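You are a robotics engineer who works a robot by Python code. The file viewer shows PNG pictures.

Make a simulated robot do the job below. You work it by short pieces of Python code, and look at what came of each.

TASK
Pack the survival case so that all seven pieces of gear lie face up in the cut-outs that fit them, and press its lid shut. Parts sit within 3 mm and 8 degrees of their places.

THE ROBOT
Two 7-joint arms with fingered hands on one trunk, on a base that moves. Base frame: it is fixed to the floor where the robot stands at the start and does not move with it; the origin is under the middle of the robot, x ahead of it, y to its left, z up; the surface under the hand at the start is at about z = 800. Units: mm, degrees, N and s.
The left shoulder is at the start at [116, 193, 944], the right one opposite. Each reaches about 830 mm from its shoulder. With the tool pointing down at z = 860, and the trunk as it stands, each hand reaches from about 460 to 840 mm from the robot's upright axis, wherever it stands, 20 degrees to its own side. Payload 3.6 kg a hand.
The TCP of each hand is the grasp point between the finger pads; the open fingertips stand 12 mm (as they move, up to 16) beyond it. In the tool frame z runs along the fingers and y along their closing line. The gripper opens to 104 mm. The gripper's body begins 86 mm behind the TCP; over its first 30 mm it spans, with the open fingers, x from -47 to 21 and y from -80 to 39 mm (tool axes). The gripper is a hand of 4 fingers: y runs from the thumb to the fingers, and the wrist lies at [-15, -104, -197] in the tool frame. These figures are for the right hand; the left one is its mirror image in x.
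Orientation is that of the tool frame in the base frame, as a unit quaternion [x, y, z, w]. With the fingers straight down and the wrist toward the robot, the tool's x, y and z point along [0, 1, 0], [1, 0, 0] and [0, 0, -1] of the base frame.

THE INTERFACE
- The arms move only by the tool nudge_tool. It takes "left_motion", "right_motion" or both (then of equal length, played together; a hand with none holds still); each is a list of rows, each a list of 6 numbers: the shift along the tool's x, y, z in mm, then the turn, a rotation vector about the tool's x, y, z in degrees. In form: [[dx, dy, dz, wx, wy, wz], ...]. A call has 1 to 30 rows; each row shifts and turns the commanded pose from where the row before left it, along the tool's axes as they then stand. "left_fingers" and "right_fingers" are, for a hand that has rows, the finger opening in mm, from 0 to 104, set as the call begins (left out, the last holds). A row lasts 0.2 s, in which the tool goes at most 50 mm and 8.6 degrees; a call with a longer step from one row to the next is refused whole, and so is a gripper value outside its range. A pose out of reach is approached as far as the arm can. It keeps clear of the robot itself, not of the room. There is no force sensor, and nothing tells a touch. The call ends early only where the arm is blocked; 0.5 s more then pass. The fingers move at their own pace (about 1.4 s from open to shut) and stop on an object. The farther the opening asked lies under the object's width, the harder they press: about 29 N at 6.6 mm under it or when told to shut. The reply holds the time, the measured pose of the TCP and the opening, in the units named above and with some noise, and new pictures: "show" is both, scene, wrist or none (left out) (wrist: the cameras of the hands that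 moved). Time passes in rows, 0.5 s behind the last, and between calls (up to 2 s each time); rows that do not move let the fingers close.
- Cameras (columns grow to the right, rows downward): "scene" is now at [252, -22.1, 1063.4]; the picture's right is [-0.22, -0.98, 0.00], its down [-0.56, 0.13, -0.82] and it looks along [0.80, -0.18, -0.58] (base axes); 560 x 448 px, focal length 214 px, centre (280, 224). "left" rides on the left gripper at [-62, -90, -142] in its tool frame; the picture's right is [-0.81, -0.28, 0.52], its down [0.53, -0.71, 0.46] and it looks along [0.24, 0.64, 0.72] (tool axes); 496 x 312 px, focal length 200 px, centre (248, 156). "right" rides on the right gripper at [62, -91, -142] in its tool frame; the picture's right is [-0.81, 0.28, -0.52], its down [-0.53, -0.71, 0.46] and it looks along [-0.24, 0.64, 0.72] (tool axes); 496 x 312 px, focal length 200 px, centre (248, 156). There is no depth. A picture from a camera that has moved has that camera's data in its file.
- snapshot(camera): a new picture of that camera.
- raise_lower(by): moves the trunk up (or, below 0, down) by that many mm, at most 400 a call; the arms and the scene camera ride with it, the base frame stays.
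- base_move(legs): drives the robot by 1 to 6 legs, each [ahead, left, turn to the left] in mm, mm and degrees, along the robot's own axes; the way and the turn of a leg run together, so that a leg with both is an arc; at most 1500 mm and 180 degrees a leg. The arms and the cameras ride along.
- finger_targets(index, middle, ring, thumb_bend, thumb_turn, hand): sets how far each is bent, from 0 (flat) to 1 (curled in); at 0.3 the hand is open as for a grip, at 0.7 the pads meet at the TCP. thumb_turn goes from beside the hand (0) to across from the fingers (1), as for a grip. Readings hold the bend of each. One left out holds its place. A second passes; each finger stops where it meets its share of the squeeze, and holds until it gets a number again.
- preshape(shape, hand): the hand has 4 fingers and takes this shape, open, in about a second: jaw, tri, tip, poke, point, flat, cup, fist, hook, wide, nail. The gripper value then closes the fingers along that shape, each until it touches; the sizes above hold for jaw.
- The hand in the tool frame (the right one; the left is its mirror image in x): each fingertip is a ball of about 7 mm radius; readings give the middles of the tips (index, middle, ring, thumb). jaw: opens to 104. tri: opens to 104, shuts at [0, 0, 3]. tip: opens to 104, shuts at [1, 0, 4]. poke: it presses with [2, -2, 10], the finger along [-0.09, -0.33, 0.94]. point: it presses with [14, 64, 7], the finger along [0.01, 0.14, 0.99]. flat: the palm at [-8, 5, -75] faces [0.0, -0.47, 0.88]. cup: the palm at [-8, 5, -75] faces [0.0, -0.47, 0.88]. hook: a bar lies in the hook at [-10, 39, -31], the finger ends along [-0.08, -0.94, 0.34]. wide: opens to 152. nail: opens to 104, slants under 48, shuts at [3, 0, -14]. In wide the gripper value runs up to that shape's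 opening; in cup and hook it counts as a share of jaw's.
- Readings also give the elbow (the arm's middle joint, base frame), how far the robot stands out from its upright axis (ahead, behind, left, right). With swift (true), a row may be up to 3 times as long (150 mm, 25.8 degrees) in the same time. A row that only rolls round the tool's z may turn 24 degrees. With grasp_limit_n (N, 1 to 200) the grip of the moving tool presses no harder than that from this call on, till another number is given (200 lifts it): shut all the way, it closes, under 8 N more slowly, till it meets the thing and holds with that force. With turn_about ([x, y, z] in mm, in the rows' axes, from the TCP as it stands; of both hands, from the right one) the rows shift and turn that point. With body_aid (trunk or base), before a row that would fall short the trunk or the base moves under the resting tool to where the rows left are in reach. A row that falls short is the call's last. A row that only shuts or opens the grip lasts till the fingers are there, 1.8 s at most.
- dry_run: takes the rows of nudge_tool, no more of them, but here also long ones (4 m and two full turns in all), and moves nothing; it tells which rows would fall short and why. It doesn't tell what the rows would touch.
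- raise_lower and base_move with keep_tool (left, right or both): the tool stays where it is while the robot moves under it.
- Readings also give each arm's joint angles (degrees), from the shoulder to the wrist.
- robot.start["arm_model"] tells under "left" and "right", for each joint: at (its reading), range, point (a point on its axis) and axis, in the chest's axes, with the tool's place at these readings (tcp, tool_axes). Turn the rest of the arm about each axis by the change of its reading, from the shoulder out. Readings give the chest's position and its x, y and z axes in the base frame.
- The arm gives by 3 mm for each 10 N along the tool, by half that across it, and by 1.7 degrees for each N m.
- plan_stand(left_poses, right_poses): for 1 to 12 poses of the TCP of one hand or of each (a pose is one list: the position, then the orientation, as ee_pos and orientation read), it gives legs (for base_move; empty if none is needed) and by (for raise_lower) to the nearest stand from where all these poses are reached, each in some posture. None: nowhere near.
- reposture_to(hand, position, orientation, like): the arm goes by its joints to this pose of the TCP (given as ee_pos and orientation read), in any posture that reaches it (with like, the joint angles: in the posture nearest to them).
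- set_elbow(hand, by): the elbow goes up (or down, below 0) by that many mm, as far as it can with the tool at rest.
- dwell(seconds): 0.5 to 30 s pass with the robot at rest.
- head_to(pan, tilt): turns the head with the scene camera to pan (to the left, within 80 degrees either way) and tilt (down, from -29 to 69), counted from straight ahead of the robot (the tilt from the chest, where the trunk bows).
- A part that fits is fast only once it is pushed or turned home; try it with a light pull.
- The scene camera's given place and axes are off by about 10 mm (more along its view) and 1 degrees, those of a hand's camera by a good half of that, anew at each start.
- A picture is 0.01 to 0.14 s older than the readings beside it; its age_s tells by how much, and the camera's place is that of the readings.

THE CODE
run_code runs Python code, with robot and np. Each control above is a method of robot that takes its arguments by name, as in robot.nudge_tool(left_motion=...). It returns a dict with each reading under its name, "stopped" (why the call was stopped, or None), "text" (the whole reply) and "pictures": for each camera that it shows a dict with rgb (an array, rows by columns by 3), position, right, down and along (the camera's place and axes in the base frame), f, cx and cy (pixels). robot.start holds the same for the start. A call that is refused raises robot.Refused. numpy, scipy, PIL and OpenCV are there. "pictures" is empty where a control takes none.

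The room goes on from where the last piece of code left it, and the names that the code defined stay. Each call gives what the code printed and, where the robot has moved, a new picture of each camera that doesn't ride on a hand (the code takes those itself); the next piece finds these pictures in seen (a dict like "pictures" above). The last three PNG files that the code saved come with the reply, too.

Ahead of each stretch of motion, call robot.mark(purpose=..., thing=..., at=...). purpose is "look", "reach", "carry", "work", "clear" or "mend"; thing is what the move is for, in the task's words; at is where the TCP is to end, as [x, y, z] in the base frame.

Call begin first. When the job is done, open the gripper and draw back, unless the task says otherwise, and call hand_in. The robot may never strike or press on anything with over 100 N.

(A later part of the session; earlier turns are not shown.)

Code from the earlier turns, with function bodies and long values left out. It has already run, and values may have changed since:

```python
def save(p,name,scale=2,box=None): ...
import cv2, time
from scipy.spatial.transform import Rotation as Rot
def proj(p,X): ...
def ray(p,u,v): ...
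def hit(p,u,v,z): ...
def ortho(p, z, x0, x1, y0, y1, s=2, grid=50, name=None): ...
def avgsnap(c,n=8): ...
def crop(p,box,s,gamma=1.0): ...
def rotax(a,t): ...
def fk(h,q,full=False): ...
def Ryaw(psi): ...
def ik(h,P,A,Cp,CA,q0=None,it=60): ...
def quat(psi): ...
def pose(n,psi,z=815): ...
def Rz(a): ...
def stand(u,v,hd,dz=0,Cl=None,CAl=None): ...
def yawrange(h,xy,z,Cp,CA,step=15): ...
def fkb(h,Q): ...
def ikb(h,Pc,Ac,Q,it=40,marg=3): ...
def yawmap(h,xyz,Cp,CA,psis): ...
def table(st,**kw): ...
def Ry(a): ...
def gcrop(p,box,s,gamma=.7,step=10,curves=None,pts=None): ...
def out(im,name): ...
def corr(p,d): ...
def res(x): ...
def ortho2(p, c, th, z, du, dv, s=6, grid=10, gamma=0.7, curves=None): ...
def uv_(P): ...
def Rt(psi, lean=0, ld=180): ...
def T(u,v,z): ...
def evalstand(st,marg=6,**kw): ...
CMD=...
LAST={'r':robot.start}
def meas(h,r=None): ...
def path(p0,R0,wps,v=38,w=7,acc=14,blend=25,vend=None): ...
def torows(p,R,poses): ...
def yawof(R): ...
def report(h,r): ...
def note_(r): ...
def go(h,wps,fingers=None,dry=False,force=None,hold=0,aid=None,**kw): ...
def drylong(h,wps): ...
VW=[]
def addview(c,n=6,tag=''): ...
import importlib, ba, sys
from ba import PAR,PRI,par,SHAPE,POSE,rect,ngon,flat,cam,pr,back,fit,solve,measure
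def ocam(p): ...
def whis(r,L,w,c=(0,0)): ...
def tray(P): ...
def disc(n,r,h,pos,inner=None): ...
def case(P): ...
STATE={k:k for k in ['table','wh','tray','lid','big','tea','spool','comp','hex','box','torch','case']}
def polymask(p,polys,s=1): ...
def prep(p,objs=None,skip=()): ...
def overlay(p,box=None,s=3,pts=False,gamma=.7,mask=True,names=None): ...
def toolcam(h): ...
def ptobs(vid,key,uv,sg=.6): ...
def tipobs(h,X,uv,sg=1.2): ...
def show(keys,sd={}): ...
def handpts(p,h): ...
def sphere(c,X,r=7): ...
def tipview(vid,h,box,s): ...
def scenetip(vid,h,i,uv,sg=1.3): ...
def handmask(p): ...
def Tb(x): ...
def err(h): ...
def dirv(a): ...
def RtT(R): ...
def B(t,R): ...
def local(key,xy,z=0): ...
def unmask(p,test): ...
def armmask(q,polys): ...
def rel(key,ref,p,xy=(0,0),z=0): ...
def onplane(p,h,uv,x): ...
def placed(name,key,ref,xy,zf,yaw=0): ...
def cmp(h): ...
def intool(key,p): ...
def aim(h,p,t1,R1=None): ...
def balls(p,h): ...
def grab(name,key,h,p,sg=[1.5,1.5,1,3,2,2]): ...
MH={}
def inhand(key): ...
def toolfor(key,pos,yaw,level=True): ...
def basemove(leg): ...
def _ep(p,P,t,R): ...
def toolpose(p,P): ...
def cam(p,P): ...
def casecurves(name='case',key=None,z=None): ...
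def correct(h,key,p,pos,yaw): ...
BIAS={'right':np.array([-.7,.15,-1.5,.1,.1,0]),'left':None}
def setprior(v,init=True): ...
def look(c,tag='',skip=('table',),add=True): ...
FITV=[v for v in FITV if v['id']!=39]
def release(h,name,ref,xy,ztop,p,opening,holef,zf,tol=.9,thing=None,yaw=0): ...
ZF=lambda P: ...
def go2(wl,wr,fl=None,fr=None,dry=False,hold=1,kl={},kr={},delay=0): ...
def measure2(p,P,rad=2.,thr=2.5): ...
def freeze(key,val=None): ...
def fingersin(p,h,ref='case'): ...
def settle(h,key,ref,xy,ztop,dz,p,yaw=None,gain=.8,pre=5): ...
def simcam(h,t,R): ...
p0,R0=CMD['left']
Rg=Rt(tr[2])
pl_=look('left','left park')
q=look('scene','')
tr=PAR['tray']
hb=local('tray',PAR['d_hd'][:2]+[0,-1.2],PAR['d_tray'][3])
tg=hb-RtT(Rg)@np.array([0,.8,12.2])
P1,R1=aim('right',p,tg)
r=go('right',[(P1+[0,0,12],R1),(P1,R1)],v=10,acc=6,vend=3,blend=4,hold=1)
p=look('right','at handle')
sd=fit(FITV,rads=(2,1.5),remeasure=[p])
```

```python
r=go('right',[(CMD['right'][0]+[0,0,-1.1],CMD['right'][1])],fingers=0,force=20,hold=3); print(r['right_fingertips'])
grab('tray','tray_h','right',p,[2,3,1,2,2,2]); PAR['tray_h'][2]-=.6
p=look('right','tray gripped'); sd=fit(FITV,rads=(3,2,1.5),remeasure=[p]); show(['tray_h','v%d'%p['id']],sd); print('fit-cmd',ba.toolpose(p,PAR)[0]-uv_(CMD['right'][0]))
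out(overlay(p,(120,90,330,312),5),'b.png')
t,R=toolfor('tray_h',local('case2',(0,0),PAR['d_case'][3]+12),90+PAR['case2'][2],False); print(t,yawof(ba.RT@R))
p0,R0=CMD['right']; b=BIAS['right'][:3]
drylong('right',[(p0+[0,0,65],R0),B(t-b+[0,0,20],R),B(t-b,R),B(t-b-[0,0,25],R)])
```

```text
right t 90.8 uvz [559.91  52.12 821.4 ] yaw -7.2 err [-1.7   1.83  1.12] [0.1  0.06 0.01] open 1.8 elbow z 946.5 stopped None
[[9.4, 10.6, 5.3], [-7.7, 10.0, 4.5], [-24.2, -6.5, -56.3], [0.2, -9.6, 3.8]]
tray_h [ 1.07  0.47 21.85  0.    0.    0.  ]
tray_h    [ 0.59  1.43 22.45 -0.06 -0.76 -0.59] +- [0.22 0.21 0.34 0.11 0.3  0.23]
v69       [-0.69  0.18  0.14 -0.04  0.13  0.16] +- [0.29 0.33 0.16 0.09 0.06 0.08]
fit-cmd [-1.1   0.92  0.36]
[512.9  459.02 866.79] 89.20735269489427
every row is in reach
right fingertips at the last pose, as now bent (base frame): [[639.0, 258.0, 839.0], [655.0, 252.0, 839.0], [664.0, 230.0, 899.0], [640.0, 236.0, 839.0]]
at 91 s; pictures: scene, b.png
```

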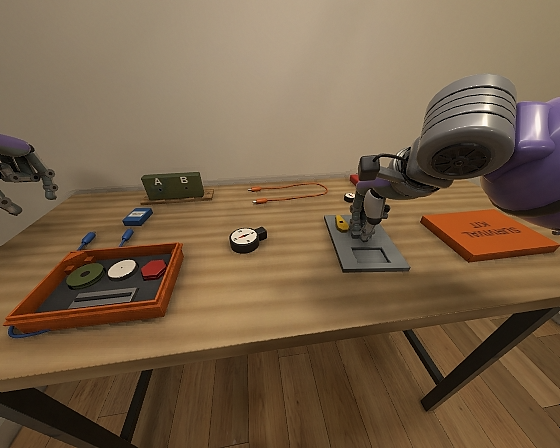

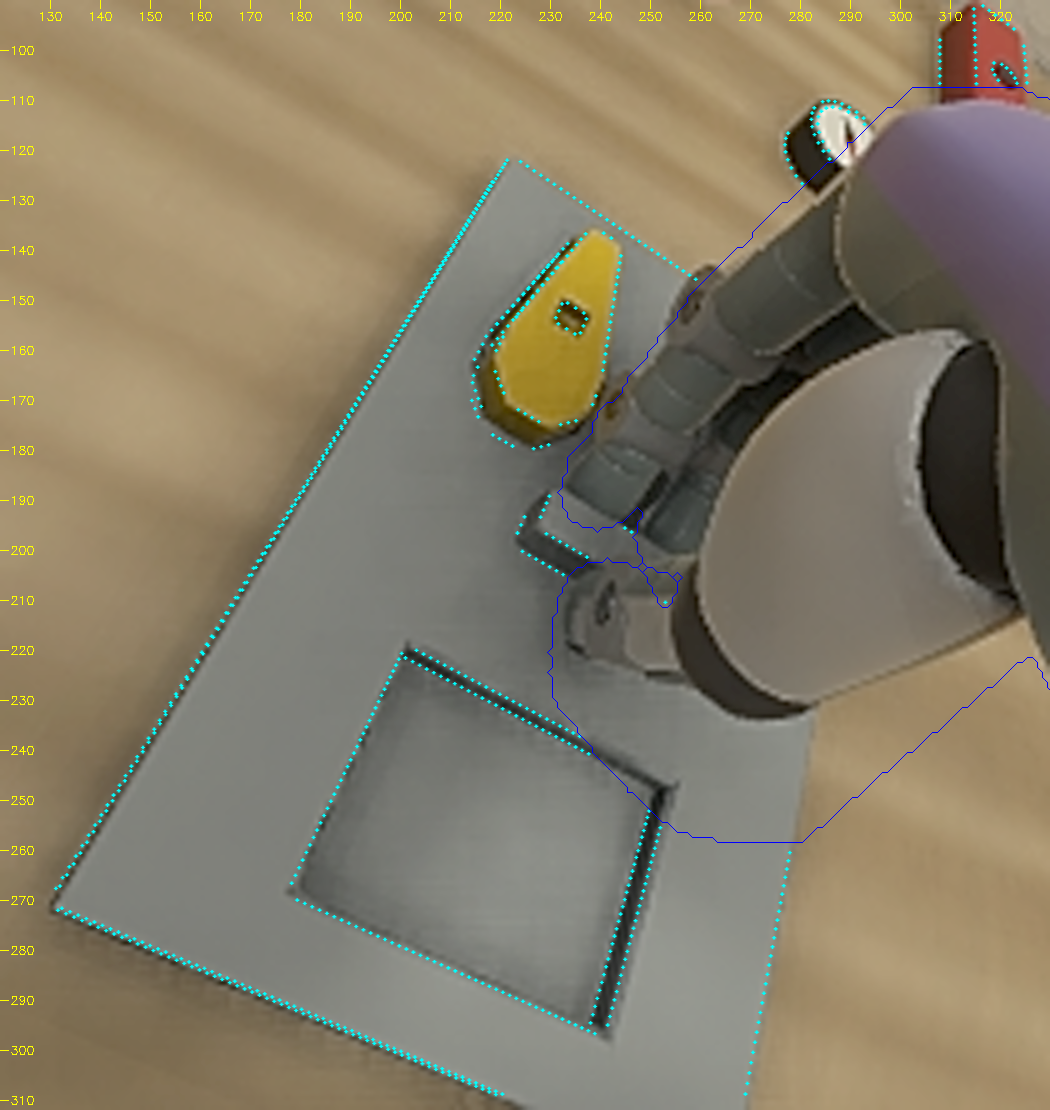

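```python
robot.mark(purpose='carry',thing='upper tray',at=list(Tb(t-[0,0,24])))
r=go('right',[(p0+[0,0,52],R0)],v=16,acc=5,vend=8); print(r['right_fingertips'])
par('tray_h2',PAR['tray_h'].copy(),[2,2,2,2,4,4]); MH['tray_h2']=MH['tray_h']
def heldpose(key,h):
    def f(P,v):
        x=P[key]; tt,RR=ba.toolpose(v if v['cam']==h else v['with'][h],P)
        return tt+RR@x[:3], RR@MH[key]@ba.rv([x[4],x[5],x[3]])
    POSE[key]=f
heldpose('tray_h2','right'); STATE['tray']='tray_h2'
p=look('right','tray lifted'); q=look('scene','',add=False); q['with']={'right':p}
sd=fit(FITV,rads=(4,3,2,1.5),remeasure=[p]); show(['tray_h2','v%d'%p['id']],sd)
out(overlay(p,(120,90,330,312),5),'b.png'); out(overlay(q,(300,130,450,280),6),'c.png')
```

```text
right t 92.6 uvz [559.79  51.32 871.  ] yaw -7.2 err [-1.82  1.03 -1.28] [-0.06  0.1   0.01] open 1.2 elbow z 963.1 stopped None
[[10.4, 8.9, 4.6], [-4.5, 8.9, 4.5], [-25.0, -5.0, -65.4], [1.3, -10.0, 2.8]]
tray_h2   [ 1.63  0.47 22.32  2.05 -0.88 -0.36] +- [0.21 0.2  0.33 0.1  0.28 0.23]
v70       [0.13 0.58 1.63 0.04 0.05 0.1 ] +- [0.28 0.33 0.17 0.09 0.08 0.07]
at 93 s; pictures: scene, b.png, c.png
```

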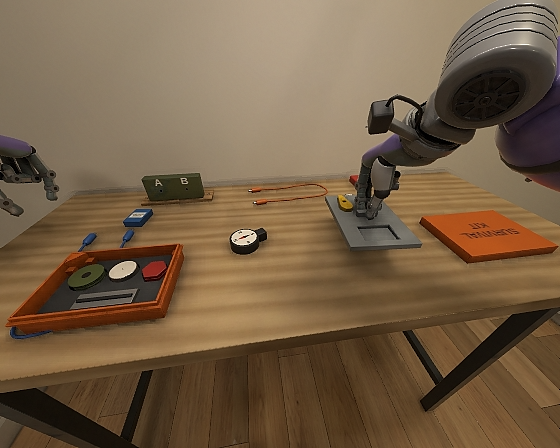

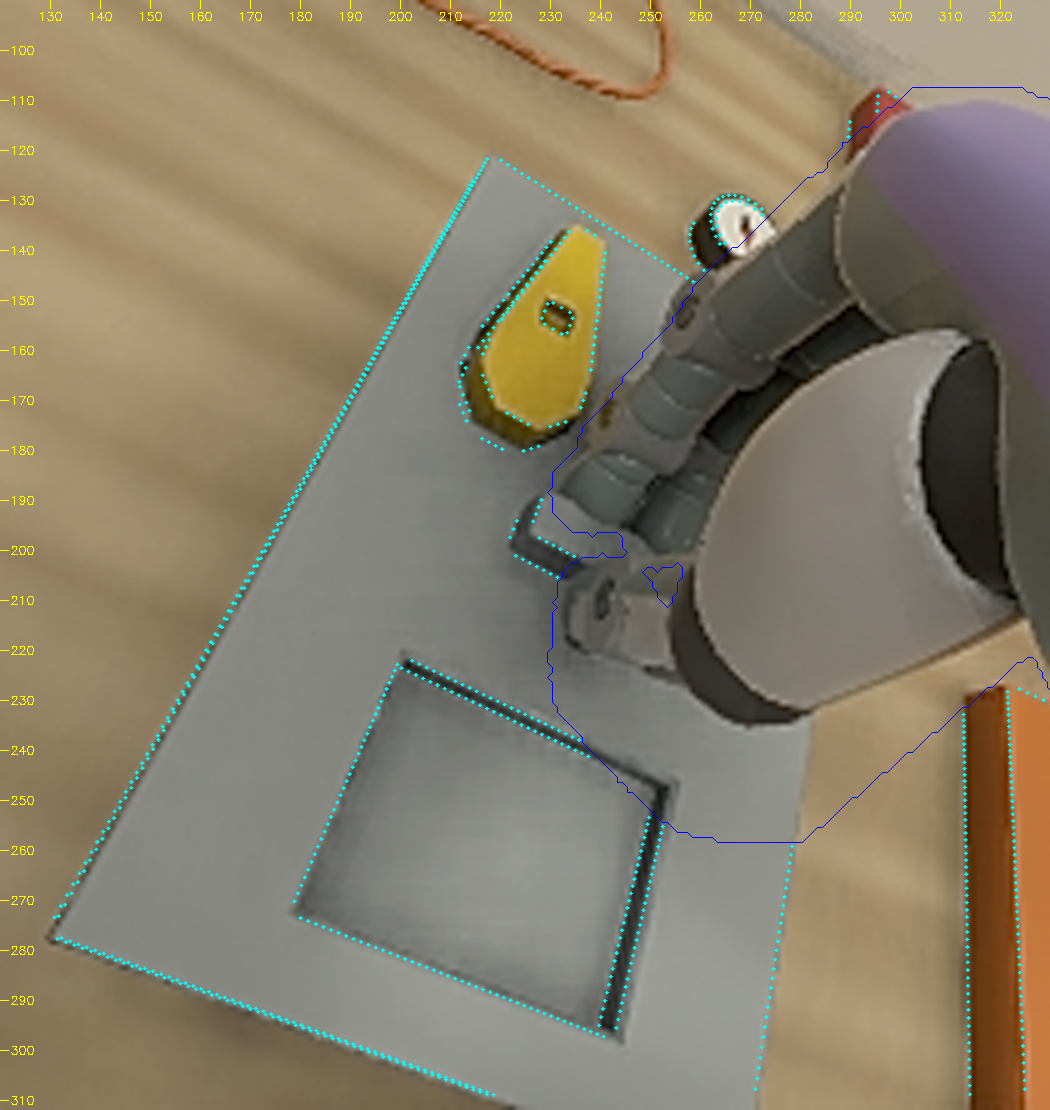

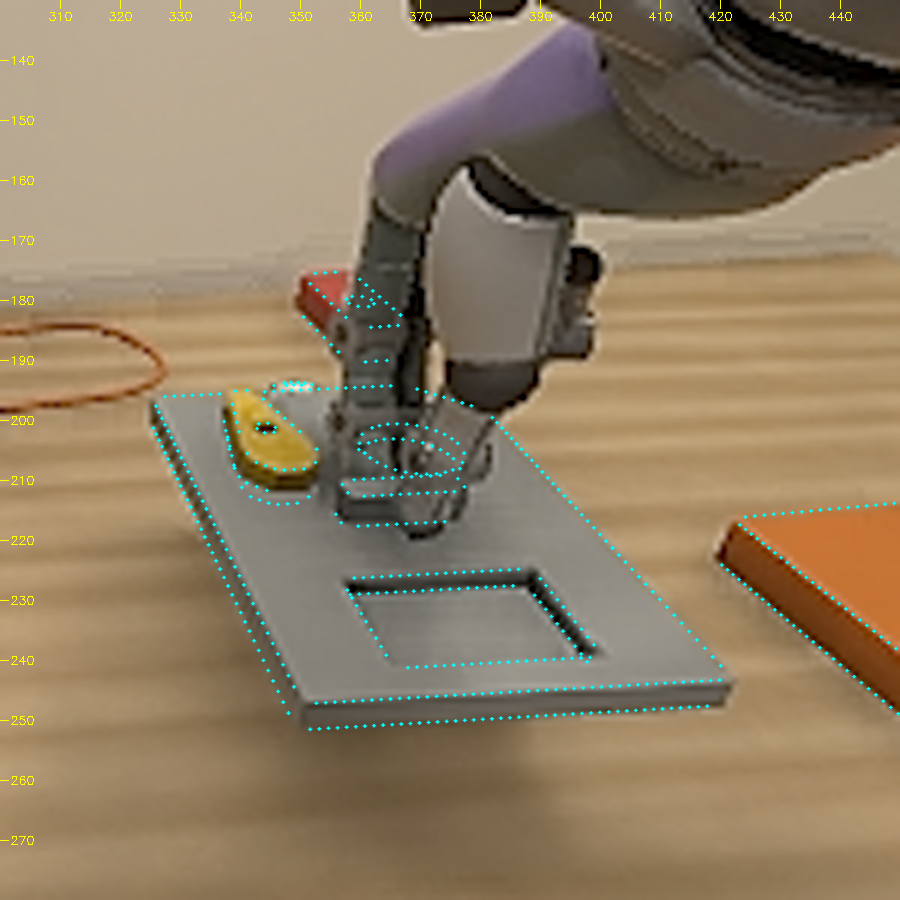

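```python
t,R=toolfor('tray_h2',local('case2',(0,0),PAR['d_case'][3]+10),90+PAR['case2'][2],False); print(t,yawof(ba.RT@R))
b=np.array([-.8,.3,-1.5])
r=go('right',[B(t-b+[0,-15,14],R),B(t-b,R)],v=32,w=6,acc=8,vend=6,blend=12,hold=1); print(r['right_fingertips'])
```

```text
[513.92 459.89 864.65] 87.10268151186537
right t 97.1 uvz [514.3 460.6 866.2] yaw 87.2 err [-0.43  1.01  0.05] [0.06 0.27 0.11] open 1.4 elbow z 958.8 stopped None
[[9.0, 10.5, 5.8], [-11.1, 8.8, 4.0], [-25.2, -4.2, -66.3], [-0.6, -10.6, 3.2]]
at 97 s; pictures: scene
```

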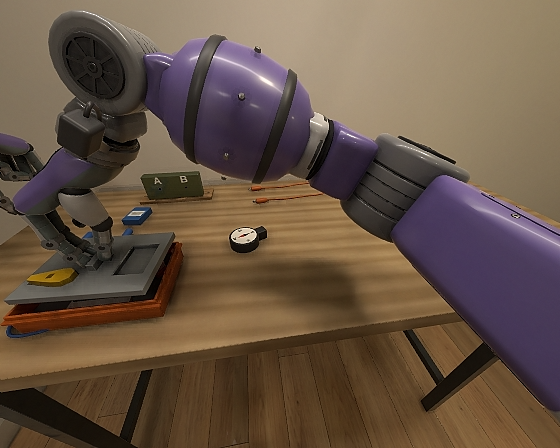

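```python
par('tray_h3',PAR['tray_h2'].copy(),[2,2,2,2,4,4]); MH['tray_h3']=MH['tray_h']; heldpose('tray_h3','right'); STATE['tray']='tray_h3'
p=look('right','tray over case'); q=look('scene','',add=False); pl_=look('left','',add=False)
for v in (q,pl_): v['with']={'right':p}
out(overlay(p),'a.png'); out(overlay(q,(0,170,220,345),6),'c.png'); out(overlay(pl_,(380,150,496,312),6),'b.png')
```

```text
at 97 s; pictures: a.png, c.png, b.png
```

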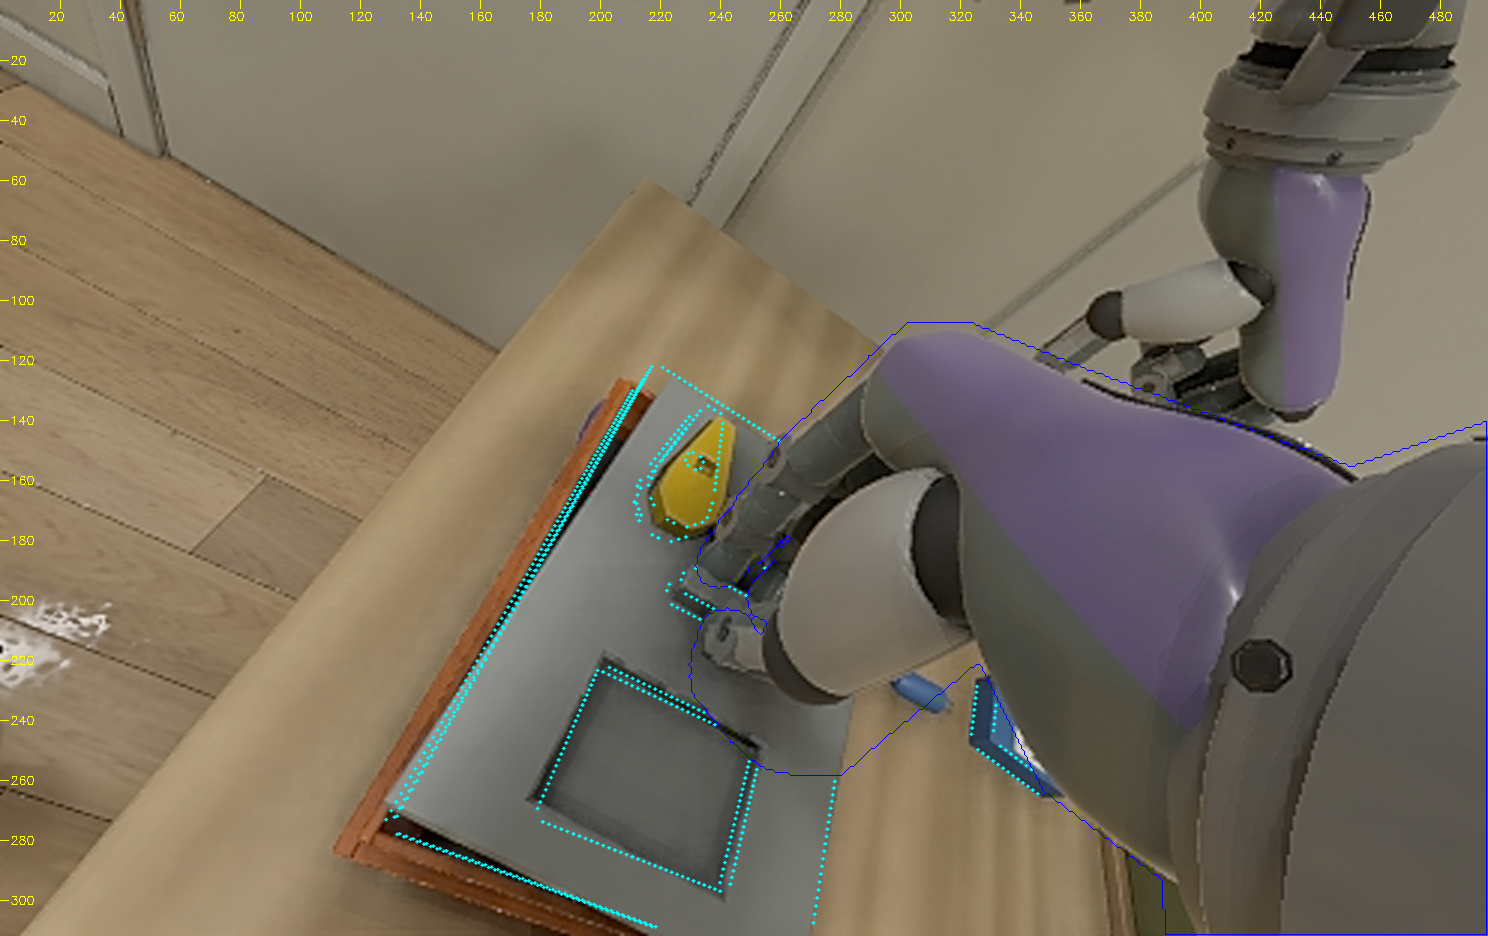

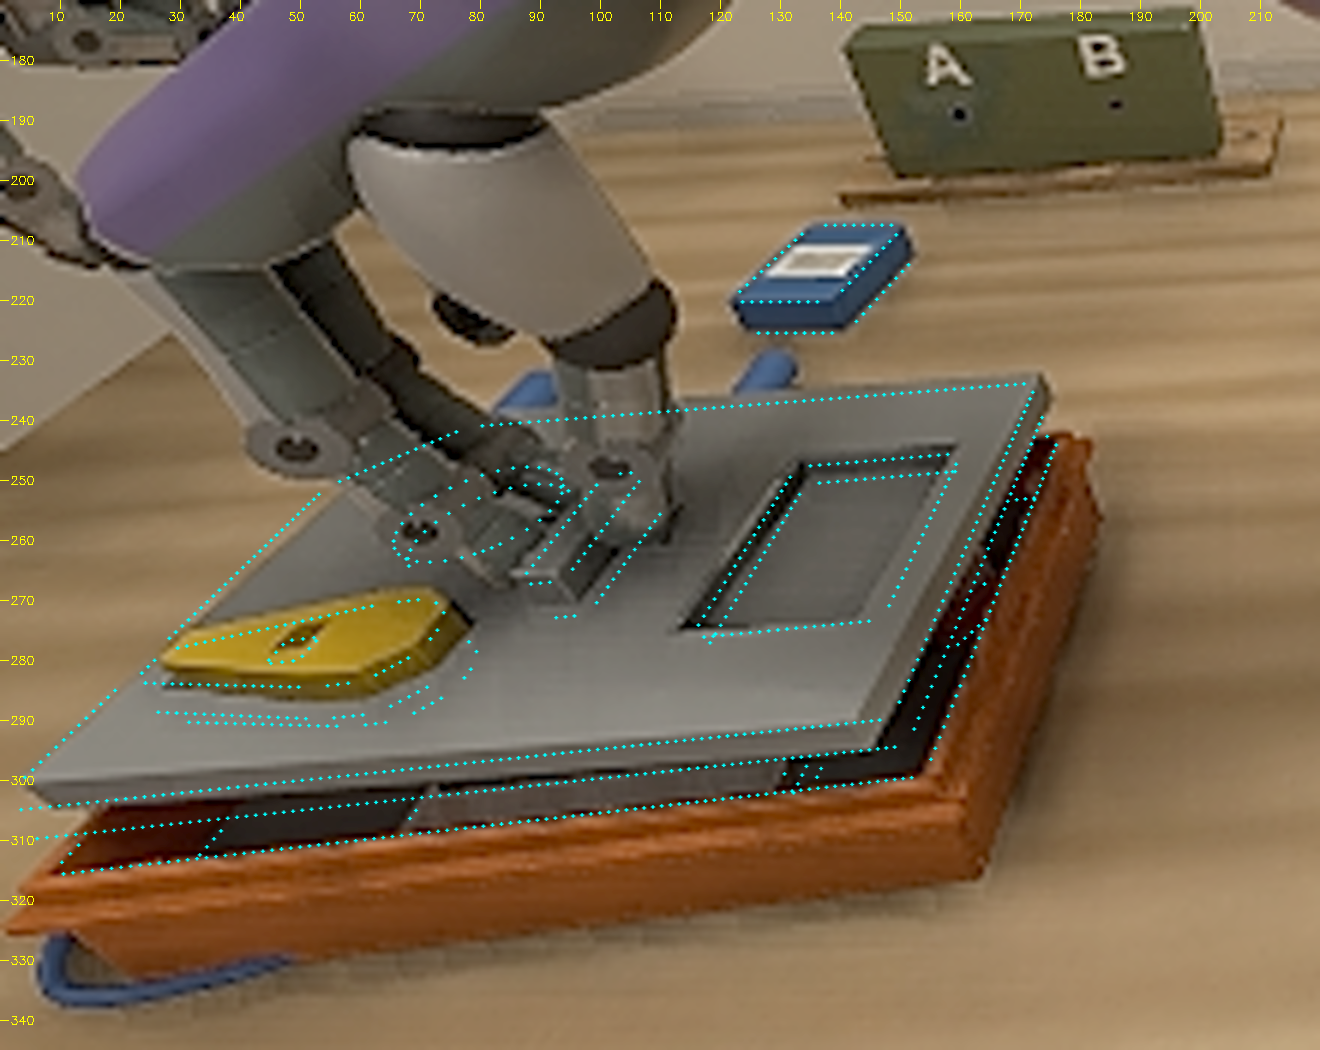

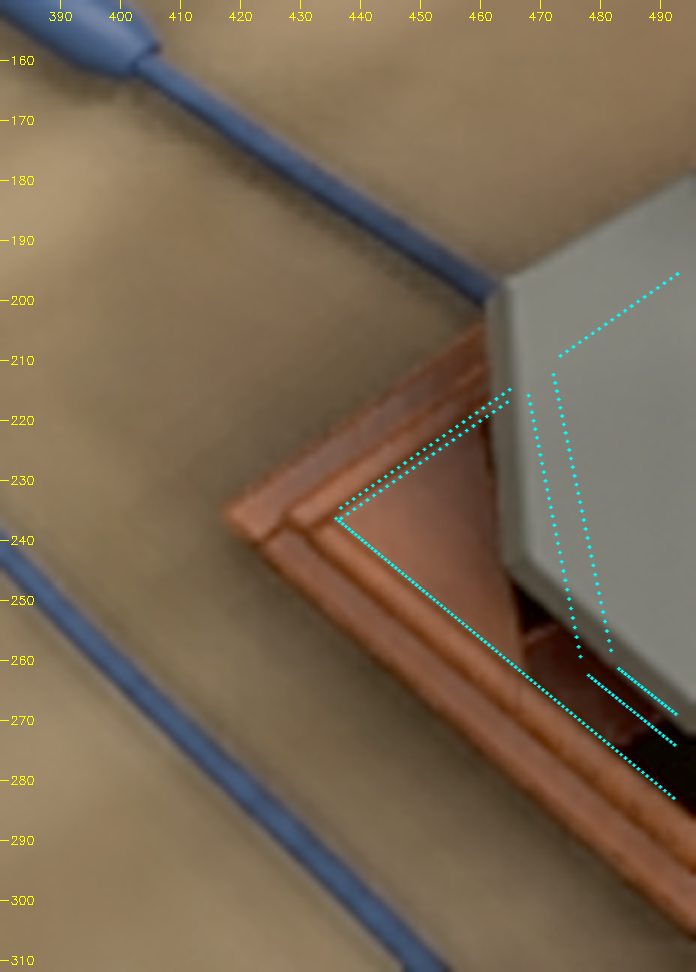

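```python
def edges(name,P):
    A=[];B_=[];N=[];K=[];I=[]
    for i,(poly,z0,z1,kind) in enumerate(SHAPE[name](P)):
        if kind=='o': continue
        a=poly;b=np.roll(poly,-1,0); d=b-a; n=np.stack([d[:,1],-d[:,0],0*d[:,0]],1)/np.linalg.norm(d,axis=1)[:,None]
        if kind in 'hg': n=-n
        for z,k in ([(z1,0),(z0,1)] if kind in 'sh' else [(z0,1)] if kind=='b' else [(z1,0)]):
            A.append(np.c_[a,np.full(len(a),z)]);B_.append(np.c_[b,np.full(len(a),z)]);N.append(n);K+=[k]*len(a);I+=[i]*len(a)
    return np.vstack(A),np.vstack(B_),np.vstack(N),np.array(K),np.array(I)
ba.edges=edges
par('d_fl',[6.3,28],[1.5,2]); PAR['d_case'][2]=3.
def case(P):
    a,b,t,H,f,d=P['d_case']; s=P['d_csp'];e=P['d_cte'];x=P['d_chx'];o=P['d_cto']; w,hf=P['d_fl']
    ring=lambda t0,t1,z0,z1:[(rect((t1-t0)/2,b+t1,(a+(t0+t1)/2,0)),z0,z1,'o'),(rect((t1-t0)/2,b+t1,(-a-(t0+t1)/2,0)),z0,z1,'o'),(rect(a+t1,(t1-t0)/2,(0,b+(t0+t1)/2)),z0,z1,'o'),(rect(a+t1,(t1-t0)/2,(0,-b-(t0+t1)/2)),z0,z1,'o')]
    return [(rect(a,b),H,H,'g'),(ngon(s[2],32,s[:2]),f-d,f,'h'),(ngon(e[2],32,e[:2]),f-d,f,'h'),(ngon(x[2],6,x[:2],30),f-d,f,'h'),(rect(o[2],o[3],o[:2]),f-d,f,'h'),
      (rect(a,b),f,f,'g'),(rect(a+t,b+t),H,H,'t'),(rect(a+w,b+w),hf,hf,'t'),(rect(a+t,b+t),0,H,'b')]+ring(0,t,0,H)+ring(t,w,hf-2,hf)
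SHAPE['case']=case
for v in FITV+[p,q,pl_]: v.pop('S',None)
tmp=[]
def ptl(v,key,X,uv): tmp.append(lambda P:(pr(cam(v,P),POSE[key](P,v)[0]+POSE[key](P,v)[1]@np.array(X,float))-uv)/.7)
H=8.7
for v,X,uv in [(p,(-79,54,H),(129,266.5)),(p,(79,54,H),(223,126.5)),(q,(79,54,H),(5.5,300)),(q,(-79,54,H),(143,291.5)),(q,(-79,-54,H),(173,232.5)),(pl_,(59.4,-54,H),(464.5,196.5)),(pl_,(79,-34.4,H),(467.5,241))]: ptl(v,'tray_h3',X,uv)
E0=list(ba.EXTRA); ba.EXTRA[:]=tmp; solve([],free=['tray_h3'],it=8); ba.EXTRA[:]=E0; print(PAR['tray_h3'],[f(PAR).round(1) for f in tmp])
armmask(q,[[(0,100),(135,100),(115,200),(115,262),(100,262),(90,270),(76,270),(40,250),(0,215)],[(0,0),(560,0),(560,420),(400,260),(170,160),(0,160)]])
FITV+= [q,pl_]; pl_['skip']=('table','wh')
t_=time.time(); sd=fit(FITV,rads=(2,1.5,1.2)); print(time.time()-t_); show(['d_case','d_fl','case','case2','d_tray','tray_h3','v%d'%p['id'],'v%d'%q['id'],'v%d'%pl_['id']],sd)
rel('tray_h3','case2',p,(0,0),PAR['d_case'][3])
out(overlay(p,(100,110,300,312),5),'a.png'); out(overlay(q,(0,200,200,345),7),'c.png'); out(np.hstack([overlay(pl_,(400,170,496,312),6),overlay(VW[59],(240,130,350,272),6)]),'b.png')
```

```text
[-1.48 -0.35 21.9  -2.87 -2.75  2.37] [array([-0.1,  0.3]), array([ 2.6, -0.6]), array([0.3, 1.3]), array([-0.2,  0. ]), array([ 1.5, -0.3]), array([ 0.3, -0.4]), array([-0.3,  1.2])]
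48.901113986968994
d_case    [55.09 80.17  2.71 33.25 11.64  6.96] +- [0.03 0.04 0.01 0.04 0.04 0.06]
d_fl      [ 6.44 27.31] +- [0.01 0.04]
case      [513.46 460.29  -0.28] +- [0.17 0.13 0.03]
case2     [511.85 460.61  -0.87] +- [0.19 0.16 0.04]
d_tray    [79.05 54.12 19.74  8.69  5.74] +- [0.05 0.04 0.09 0.06 0.08]
tray_h3   [-0.36  0.01 21.87 -2.39 -1.82  2.27] +- [0.16 0.16 0.29 0.06 0.12 0.1 ]
v72       [0.21 0.27 0.53 0.28 0.   0.05] +- [0.19 0.18 0.18 0.08 0.06 0.05]
v73       [ 0.26 -0.17 -0.03 -0.03  0.02  0.02] +- [0.33 0.35 0.35 0.06 0.06 0.06]
v74       [-0.56  0.67  0.39  0.07  0.27  0.01] +- [0.25 0.22 0.35 0.1  0.1  0.06]
offset in case2 frame [ 2.69 -1.3  11.99] yaw 85.45 tilt [-1.52  2.25]
at 97 s; pictures: a.png, c.png, b.png
```

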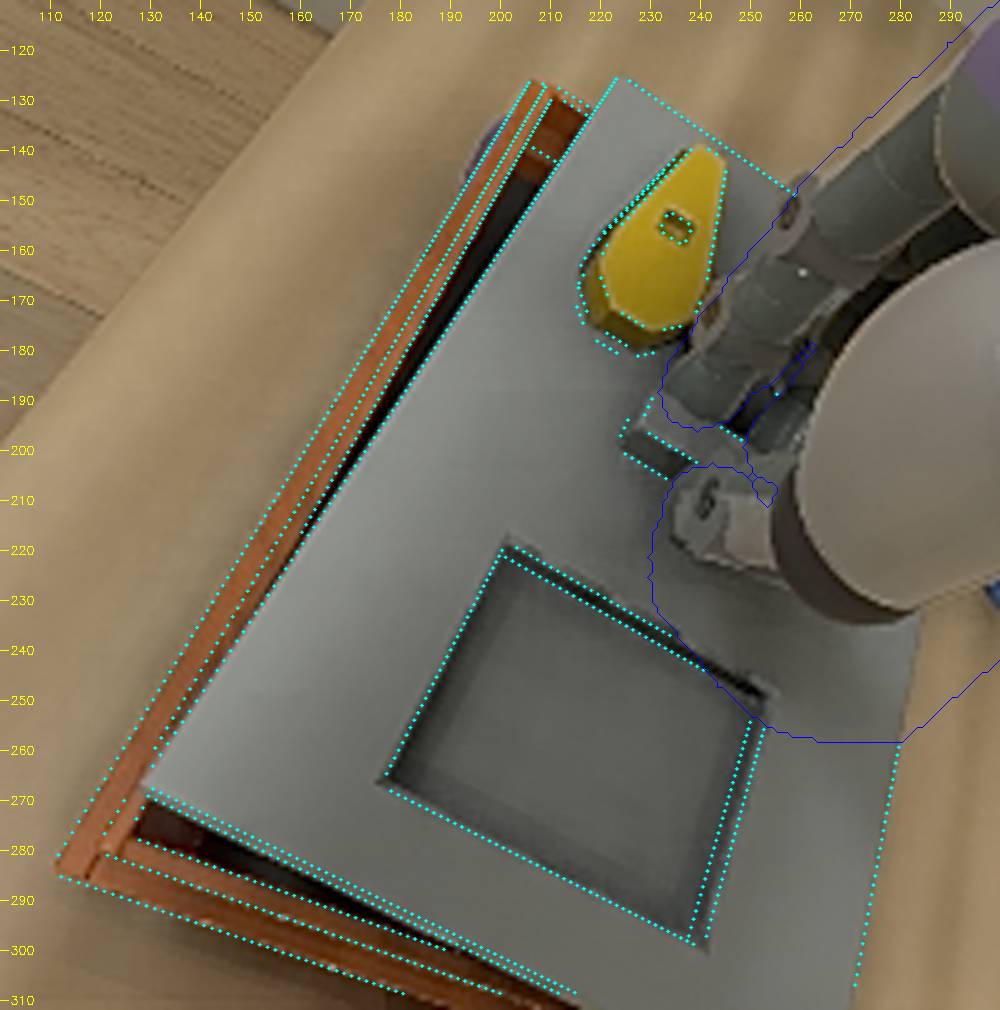

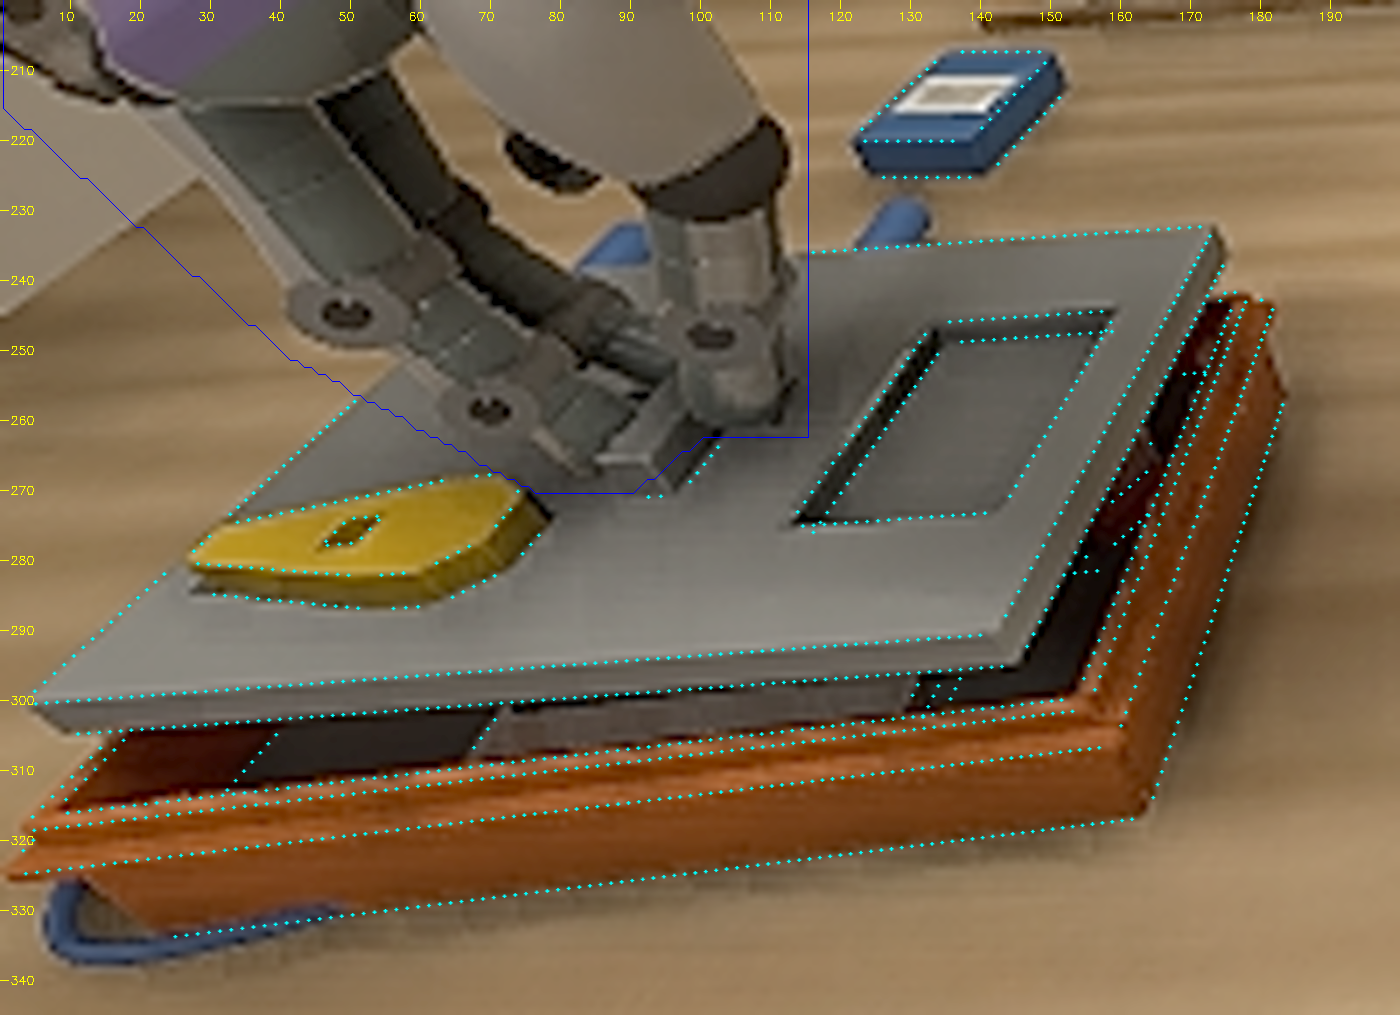

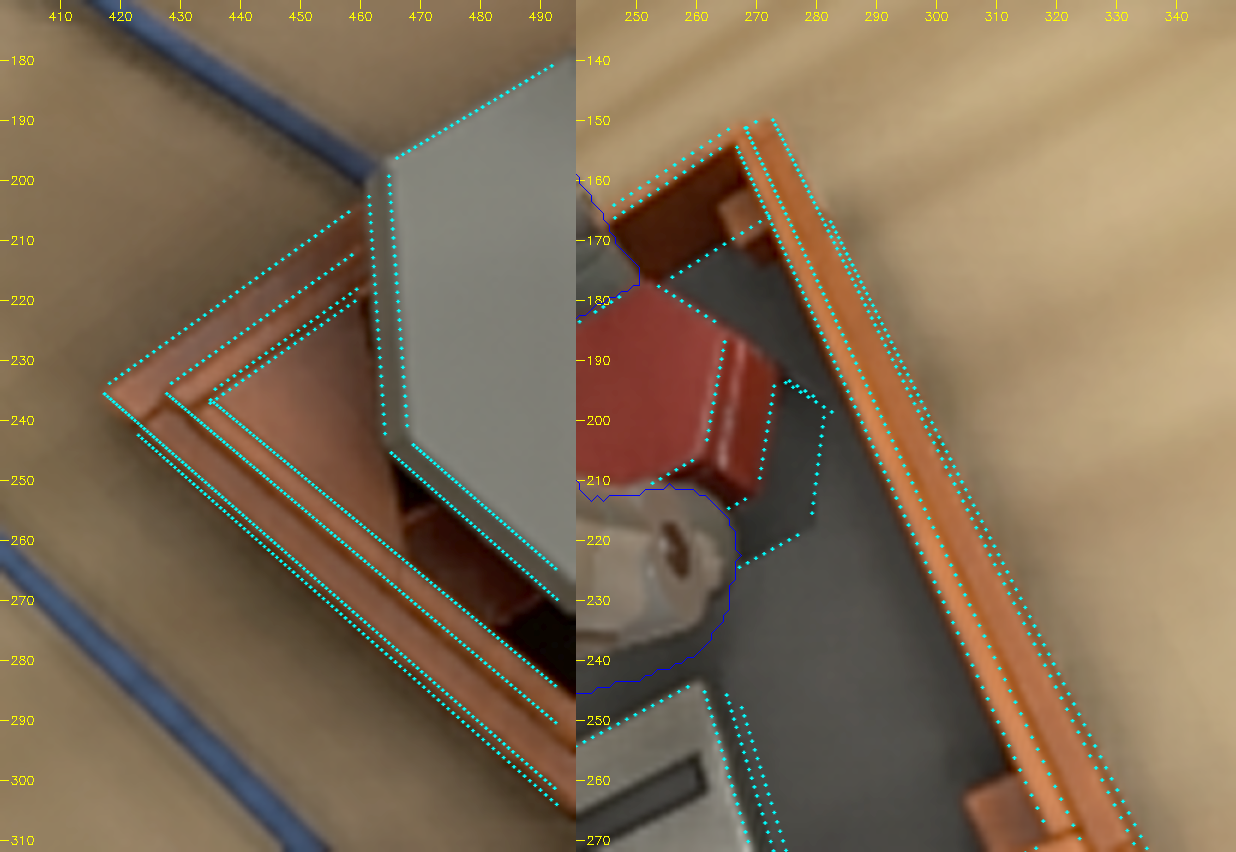

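```python
import inspect
print(STATE)
print([(v['id'],v['cam'],v.get('tag')) for v in FITV])
rel('tray_h3','case2',p,(0,0),PAR['d_case'][3])
out(overlay(p,s=3),'a.png'); out(overlay(q,s=2),'b.png'); out(overlay(pl_,s=3),'c.png')
```

```text
{'table': 'table', 'wh': 'wh_p', 'tray': 'tray_h3', 'lid': 'lid', 'big': 'big', 'tea': 'tea_p', 'spool': 'spool_p', 'comp': 'comp', 'hex': 'hex_p', 'box': 'box', 'torch': 'torch2', 'case': 'case2', 'fire': 'fire_p'}
[(0, 'scene', 'start'), (1, 'left', 'start'), (2, 'right', 'start'), (3, 'right', 'to whistle'), (4, 'scene', ''), (5, 'right', 'over whistle'), (6, 'scene', ''), (7, 'right', 'at whistle'), (8, 'right', 'whistle gripped'), (9, 'right', 'whistle over tray'), (10, 'scene', ''), (11, 'right', 'whistle in'), (13, 'right', 'whistle released'), (14, 'scene', ''), (15, 'right', 'over torch'), (17, 'right', 'at torch'), (18, 'right', 'torch gripped'), (19, 'right', 'over fire'), (21, 'right', 'at fire'), (22, 'right', 'fire gripped'), (23, 'right', 'after step'), (24, 'left', 'after step'), (25, 'scene', 'after step'), (26, 'right', 'fire over case'), (29, 'right', 'fire in'), (30, 'right', 'fire in 2'), (31, 'right', 'fire released'), (32, 'right', 'over tea'), (33, 'left', ''), (35, 'right', 'at tea'), (36, 'right', 'tea gripped'), (37, 'right', 'tea over case'), (40, 'right', 'tea in rest'), (41, 'right', 'tea_h in'), (42, 'right', 'tea released'), (43, 'left', 'over spool'), (44, 'right', 'park'), (46, 'left', 'at spool'), (47, 'left', 'spool gripped'), (48, 'left', 'spool over case'), (50, 'left', 'spool_h in'), (52, 'left', 'spool_h in'), (54, 'left', 'spool released'), (56, 'left', 'over hex'), (57, 'left', 'at hex'), (58, 'left', 'hex gripped'), (59, 'left', 'hex over case'), (61, 'left', 'hex_h in'), (63, 'left', 'hex released'),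 (65, 'right', 'over handle'), (66, 'left', 'left park'), (67, 'scene', ''), (68, 'right', 'at handle'), (69, 'right', 'tray gripped'), (70, 'right', 'tray lifted'), (72, 'right', 'tray over case'), (73, 'scene', ''), (74, 'left', '')]
offset in case2 frame [ 2.69 -1.3  11.99] yaw 85.45 tilt [-1.52  2.25]
at 97 s; pictures: a.png, b.png, c.png
```

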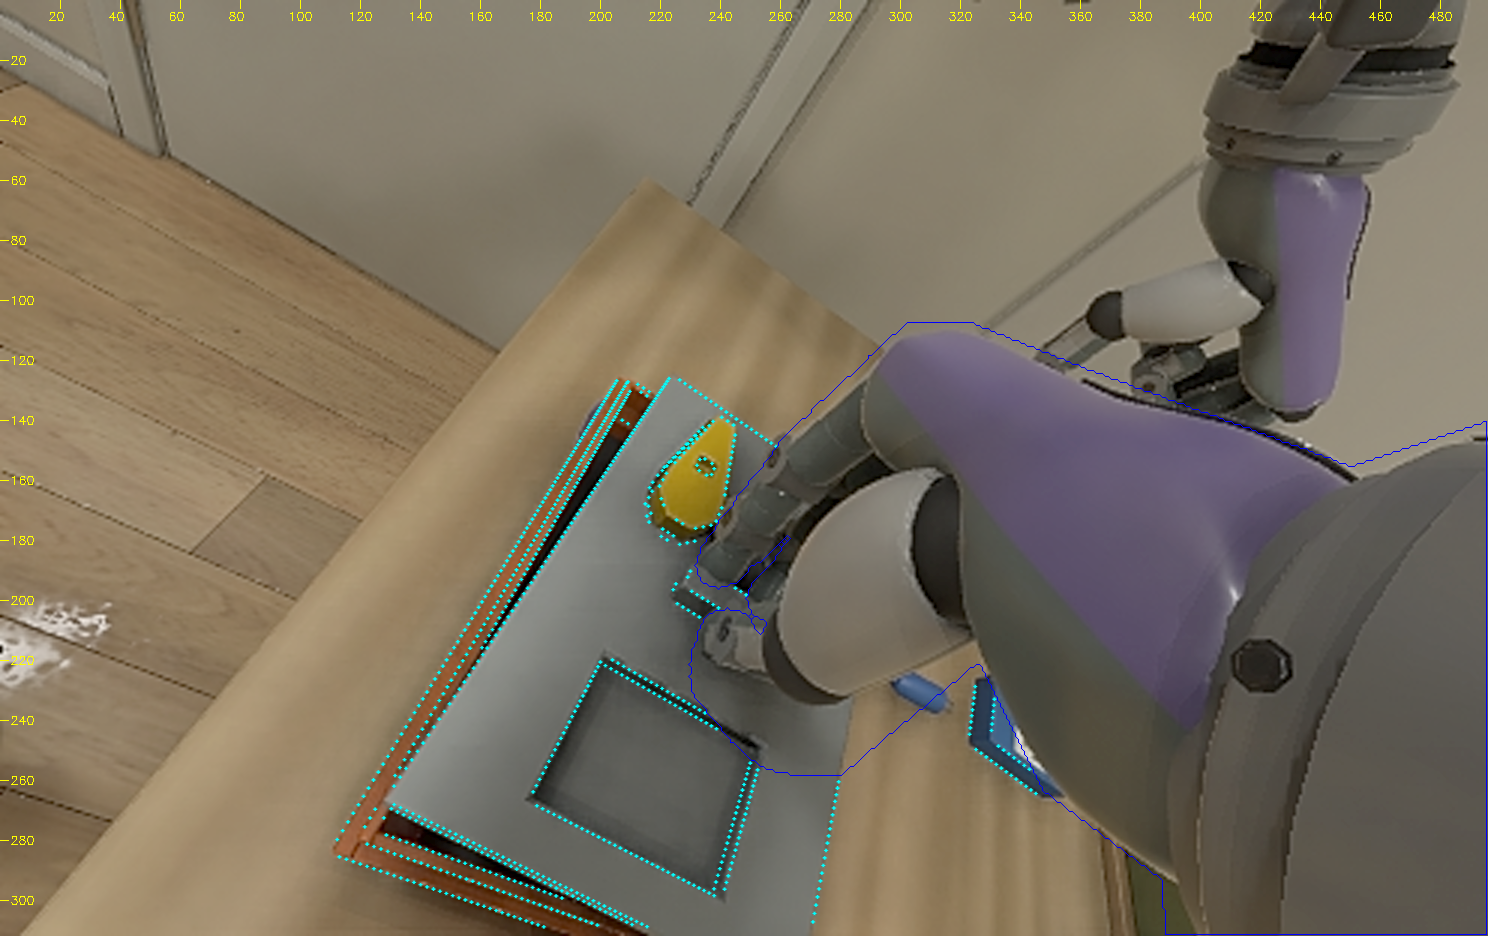

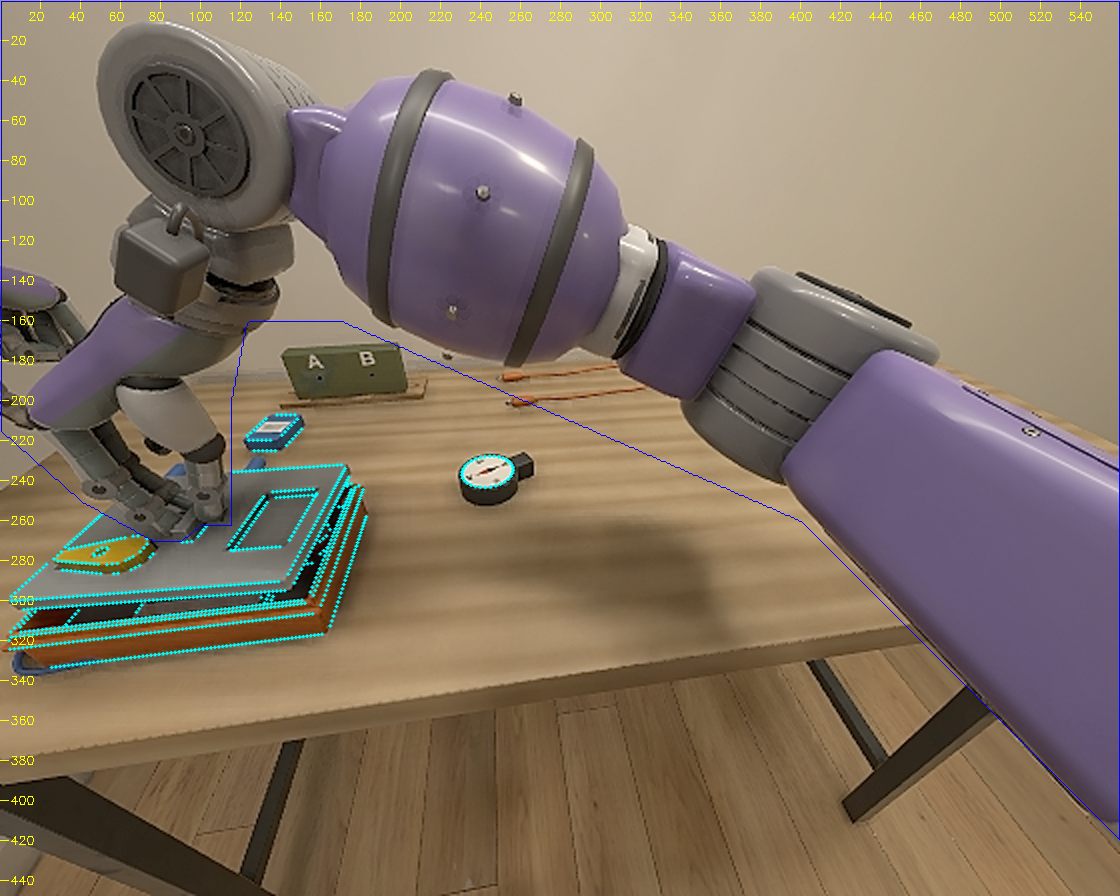

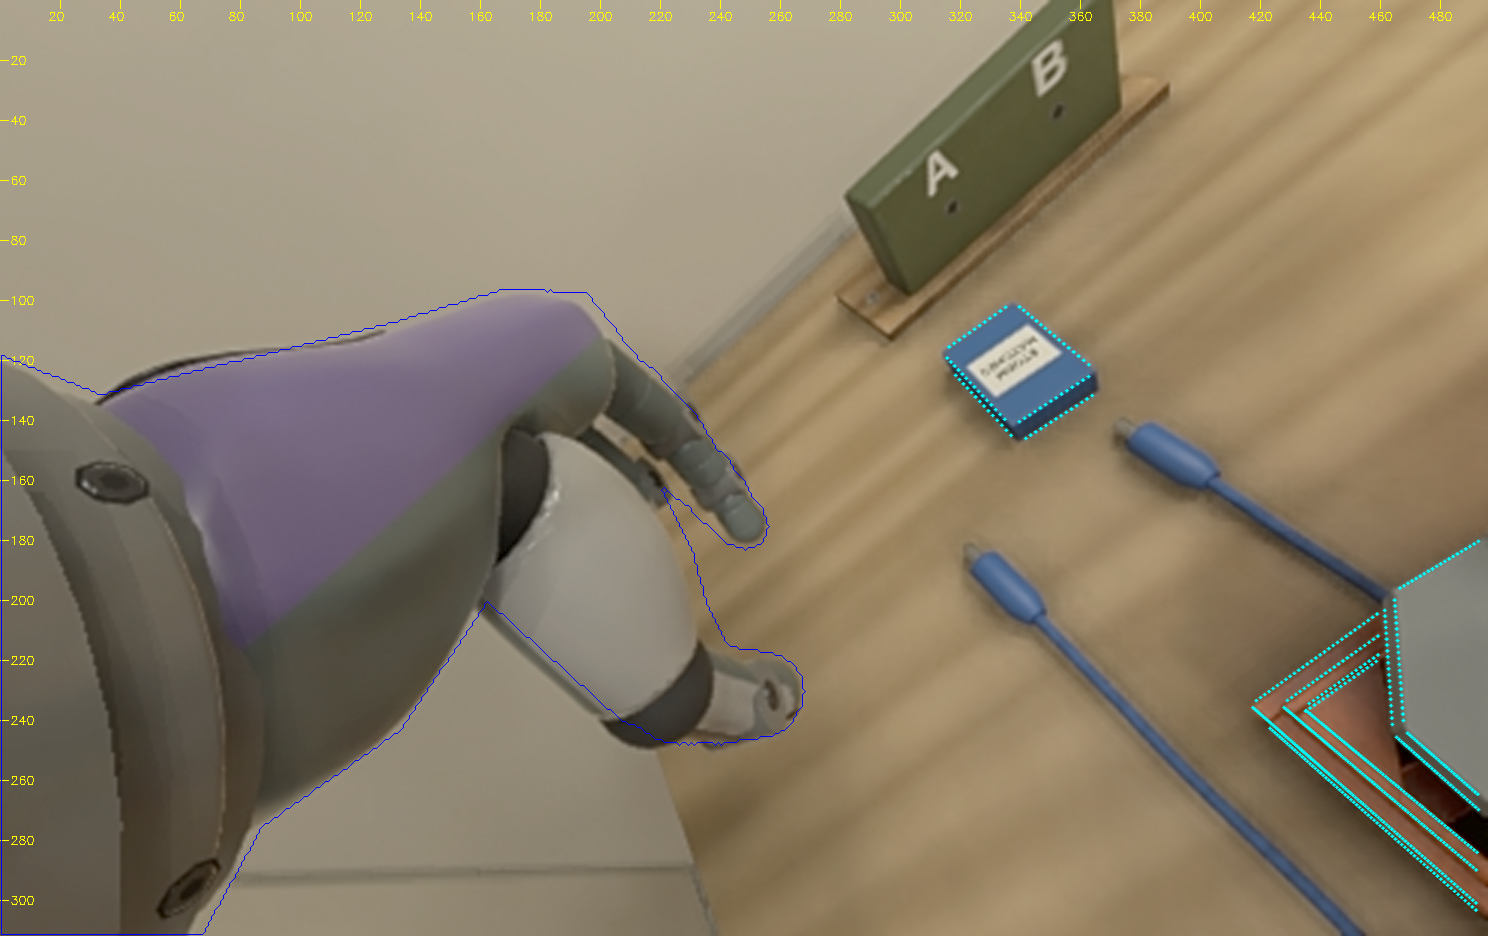

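```python
H=PAR['d_case'][3]
pos=local('case2',(0,0),H+4)
t1,R1=toolfor('tray_h3',pos,90+PAR['case2'][2],level=True)
P1,RR1=aim('right',p,t1,R1)
print(uv_(CMD['right'][0]),yawof(CMD['right'][1]),'->',uv_(P1),yawof(RR1),np.degrees(Rot.from_matrix(RR1@CMD['right'][1].T).as_rotvec()))
go('right',[(P1,RR1)],v=4,w=1.5,acc=2,vend=1.5,dry=True);
```

```text
[514.72 459.59 866.15] 87.10268151186537 -> [512.69 460.09 858.14] 91.5923212320577 [2.63 0.68 4.52]
6 every row is in reach
right fingertips at the last pose, as now bent (base frame): [[638.0, 258.0, 853.0], [656.0, 252.0, 854.0], [666.0, 232.0, 923.0], [640.0, 238.0, 854.0]]
at 97 s; pictures: scene
```

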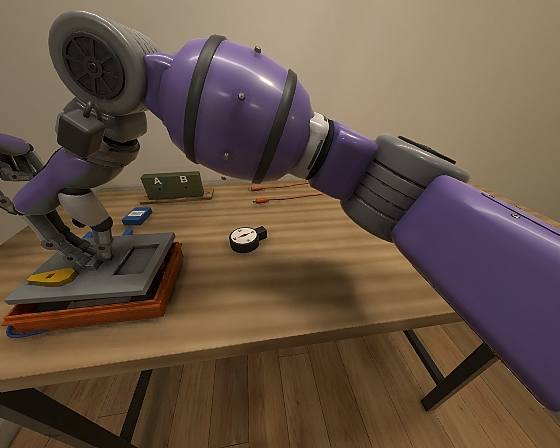

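```python
robot.mark(purpose='carry',thing='upper tray',at=list(P1+[0,0,-15]))
r=go('right',[(P1,RR1)],v=4,w=1.5,acc=2,vend=1.5,hold=1)
def newkey(k,old,sg=[2,2,2,2,4,4]):
    par(k,PAR[old].copy(),sg); MH[k]=MH['tray_h']; ba.HELD[k]='right'; heldpose(k,'right'); STATE['tray']=k
newkey('tray_h4','tray_h3')
qold=q; plold=pl_
p=look('right','tray low'); 
q=look('scene','',add=False); q['with']={'right':p}; q['mask']=qold['mask'].copy()
pl_=look('left','',add=False); pl_['with']={'right':p}
out(overlay(p,(90,100,330,312),s=5),'a.png'); out(overlay(q,(0,200,220,350),s=6),'b.png'); out(overlay(pl_,(380,160,496,312),s=6),'c.png')
print(r['right_fingertips'])
```

```text
right t 98.7 uvz [512.05 461.99 857.8 ] yaw 91.5 err [-0.64  1.89 -0.34] [ 0.2  -0.05 -0.1 ] open 1.7 elbow z 942.3 stopped None
[[9.0, 8.5, 3.5], [-9.3, 9.4, 4.1], [-25.2, -4.2, -66.3], [-1.3, -10.0, 2.5]]
at 99 s; pictures: scene, a.png, b.png, c.png
```

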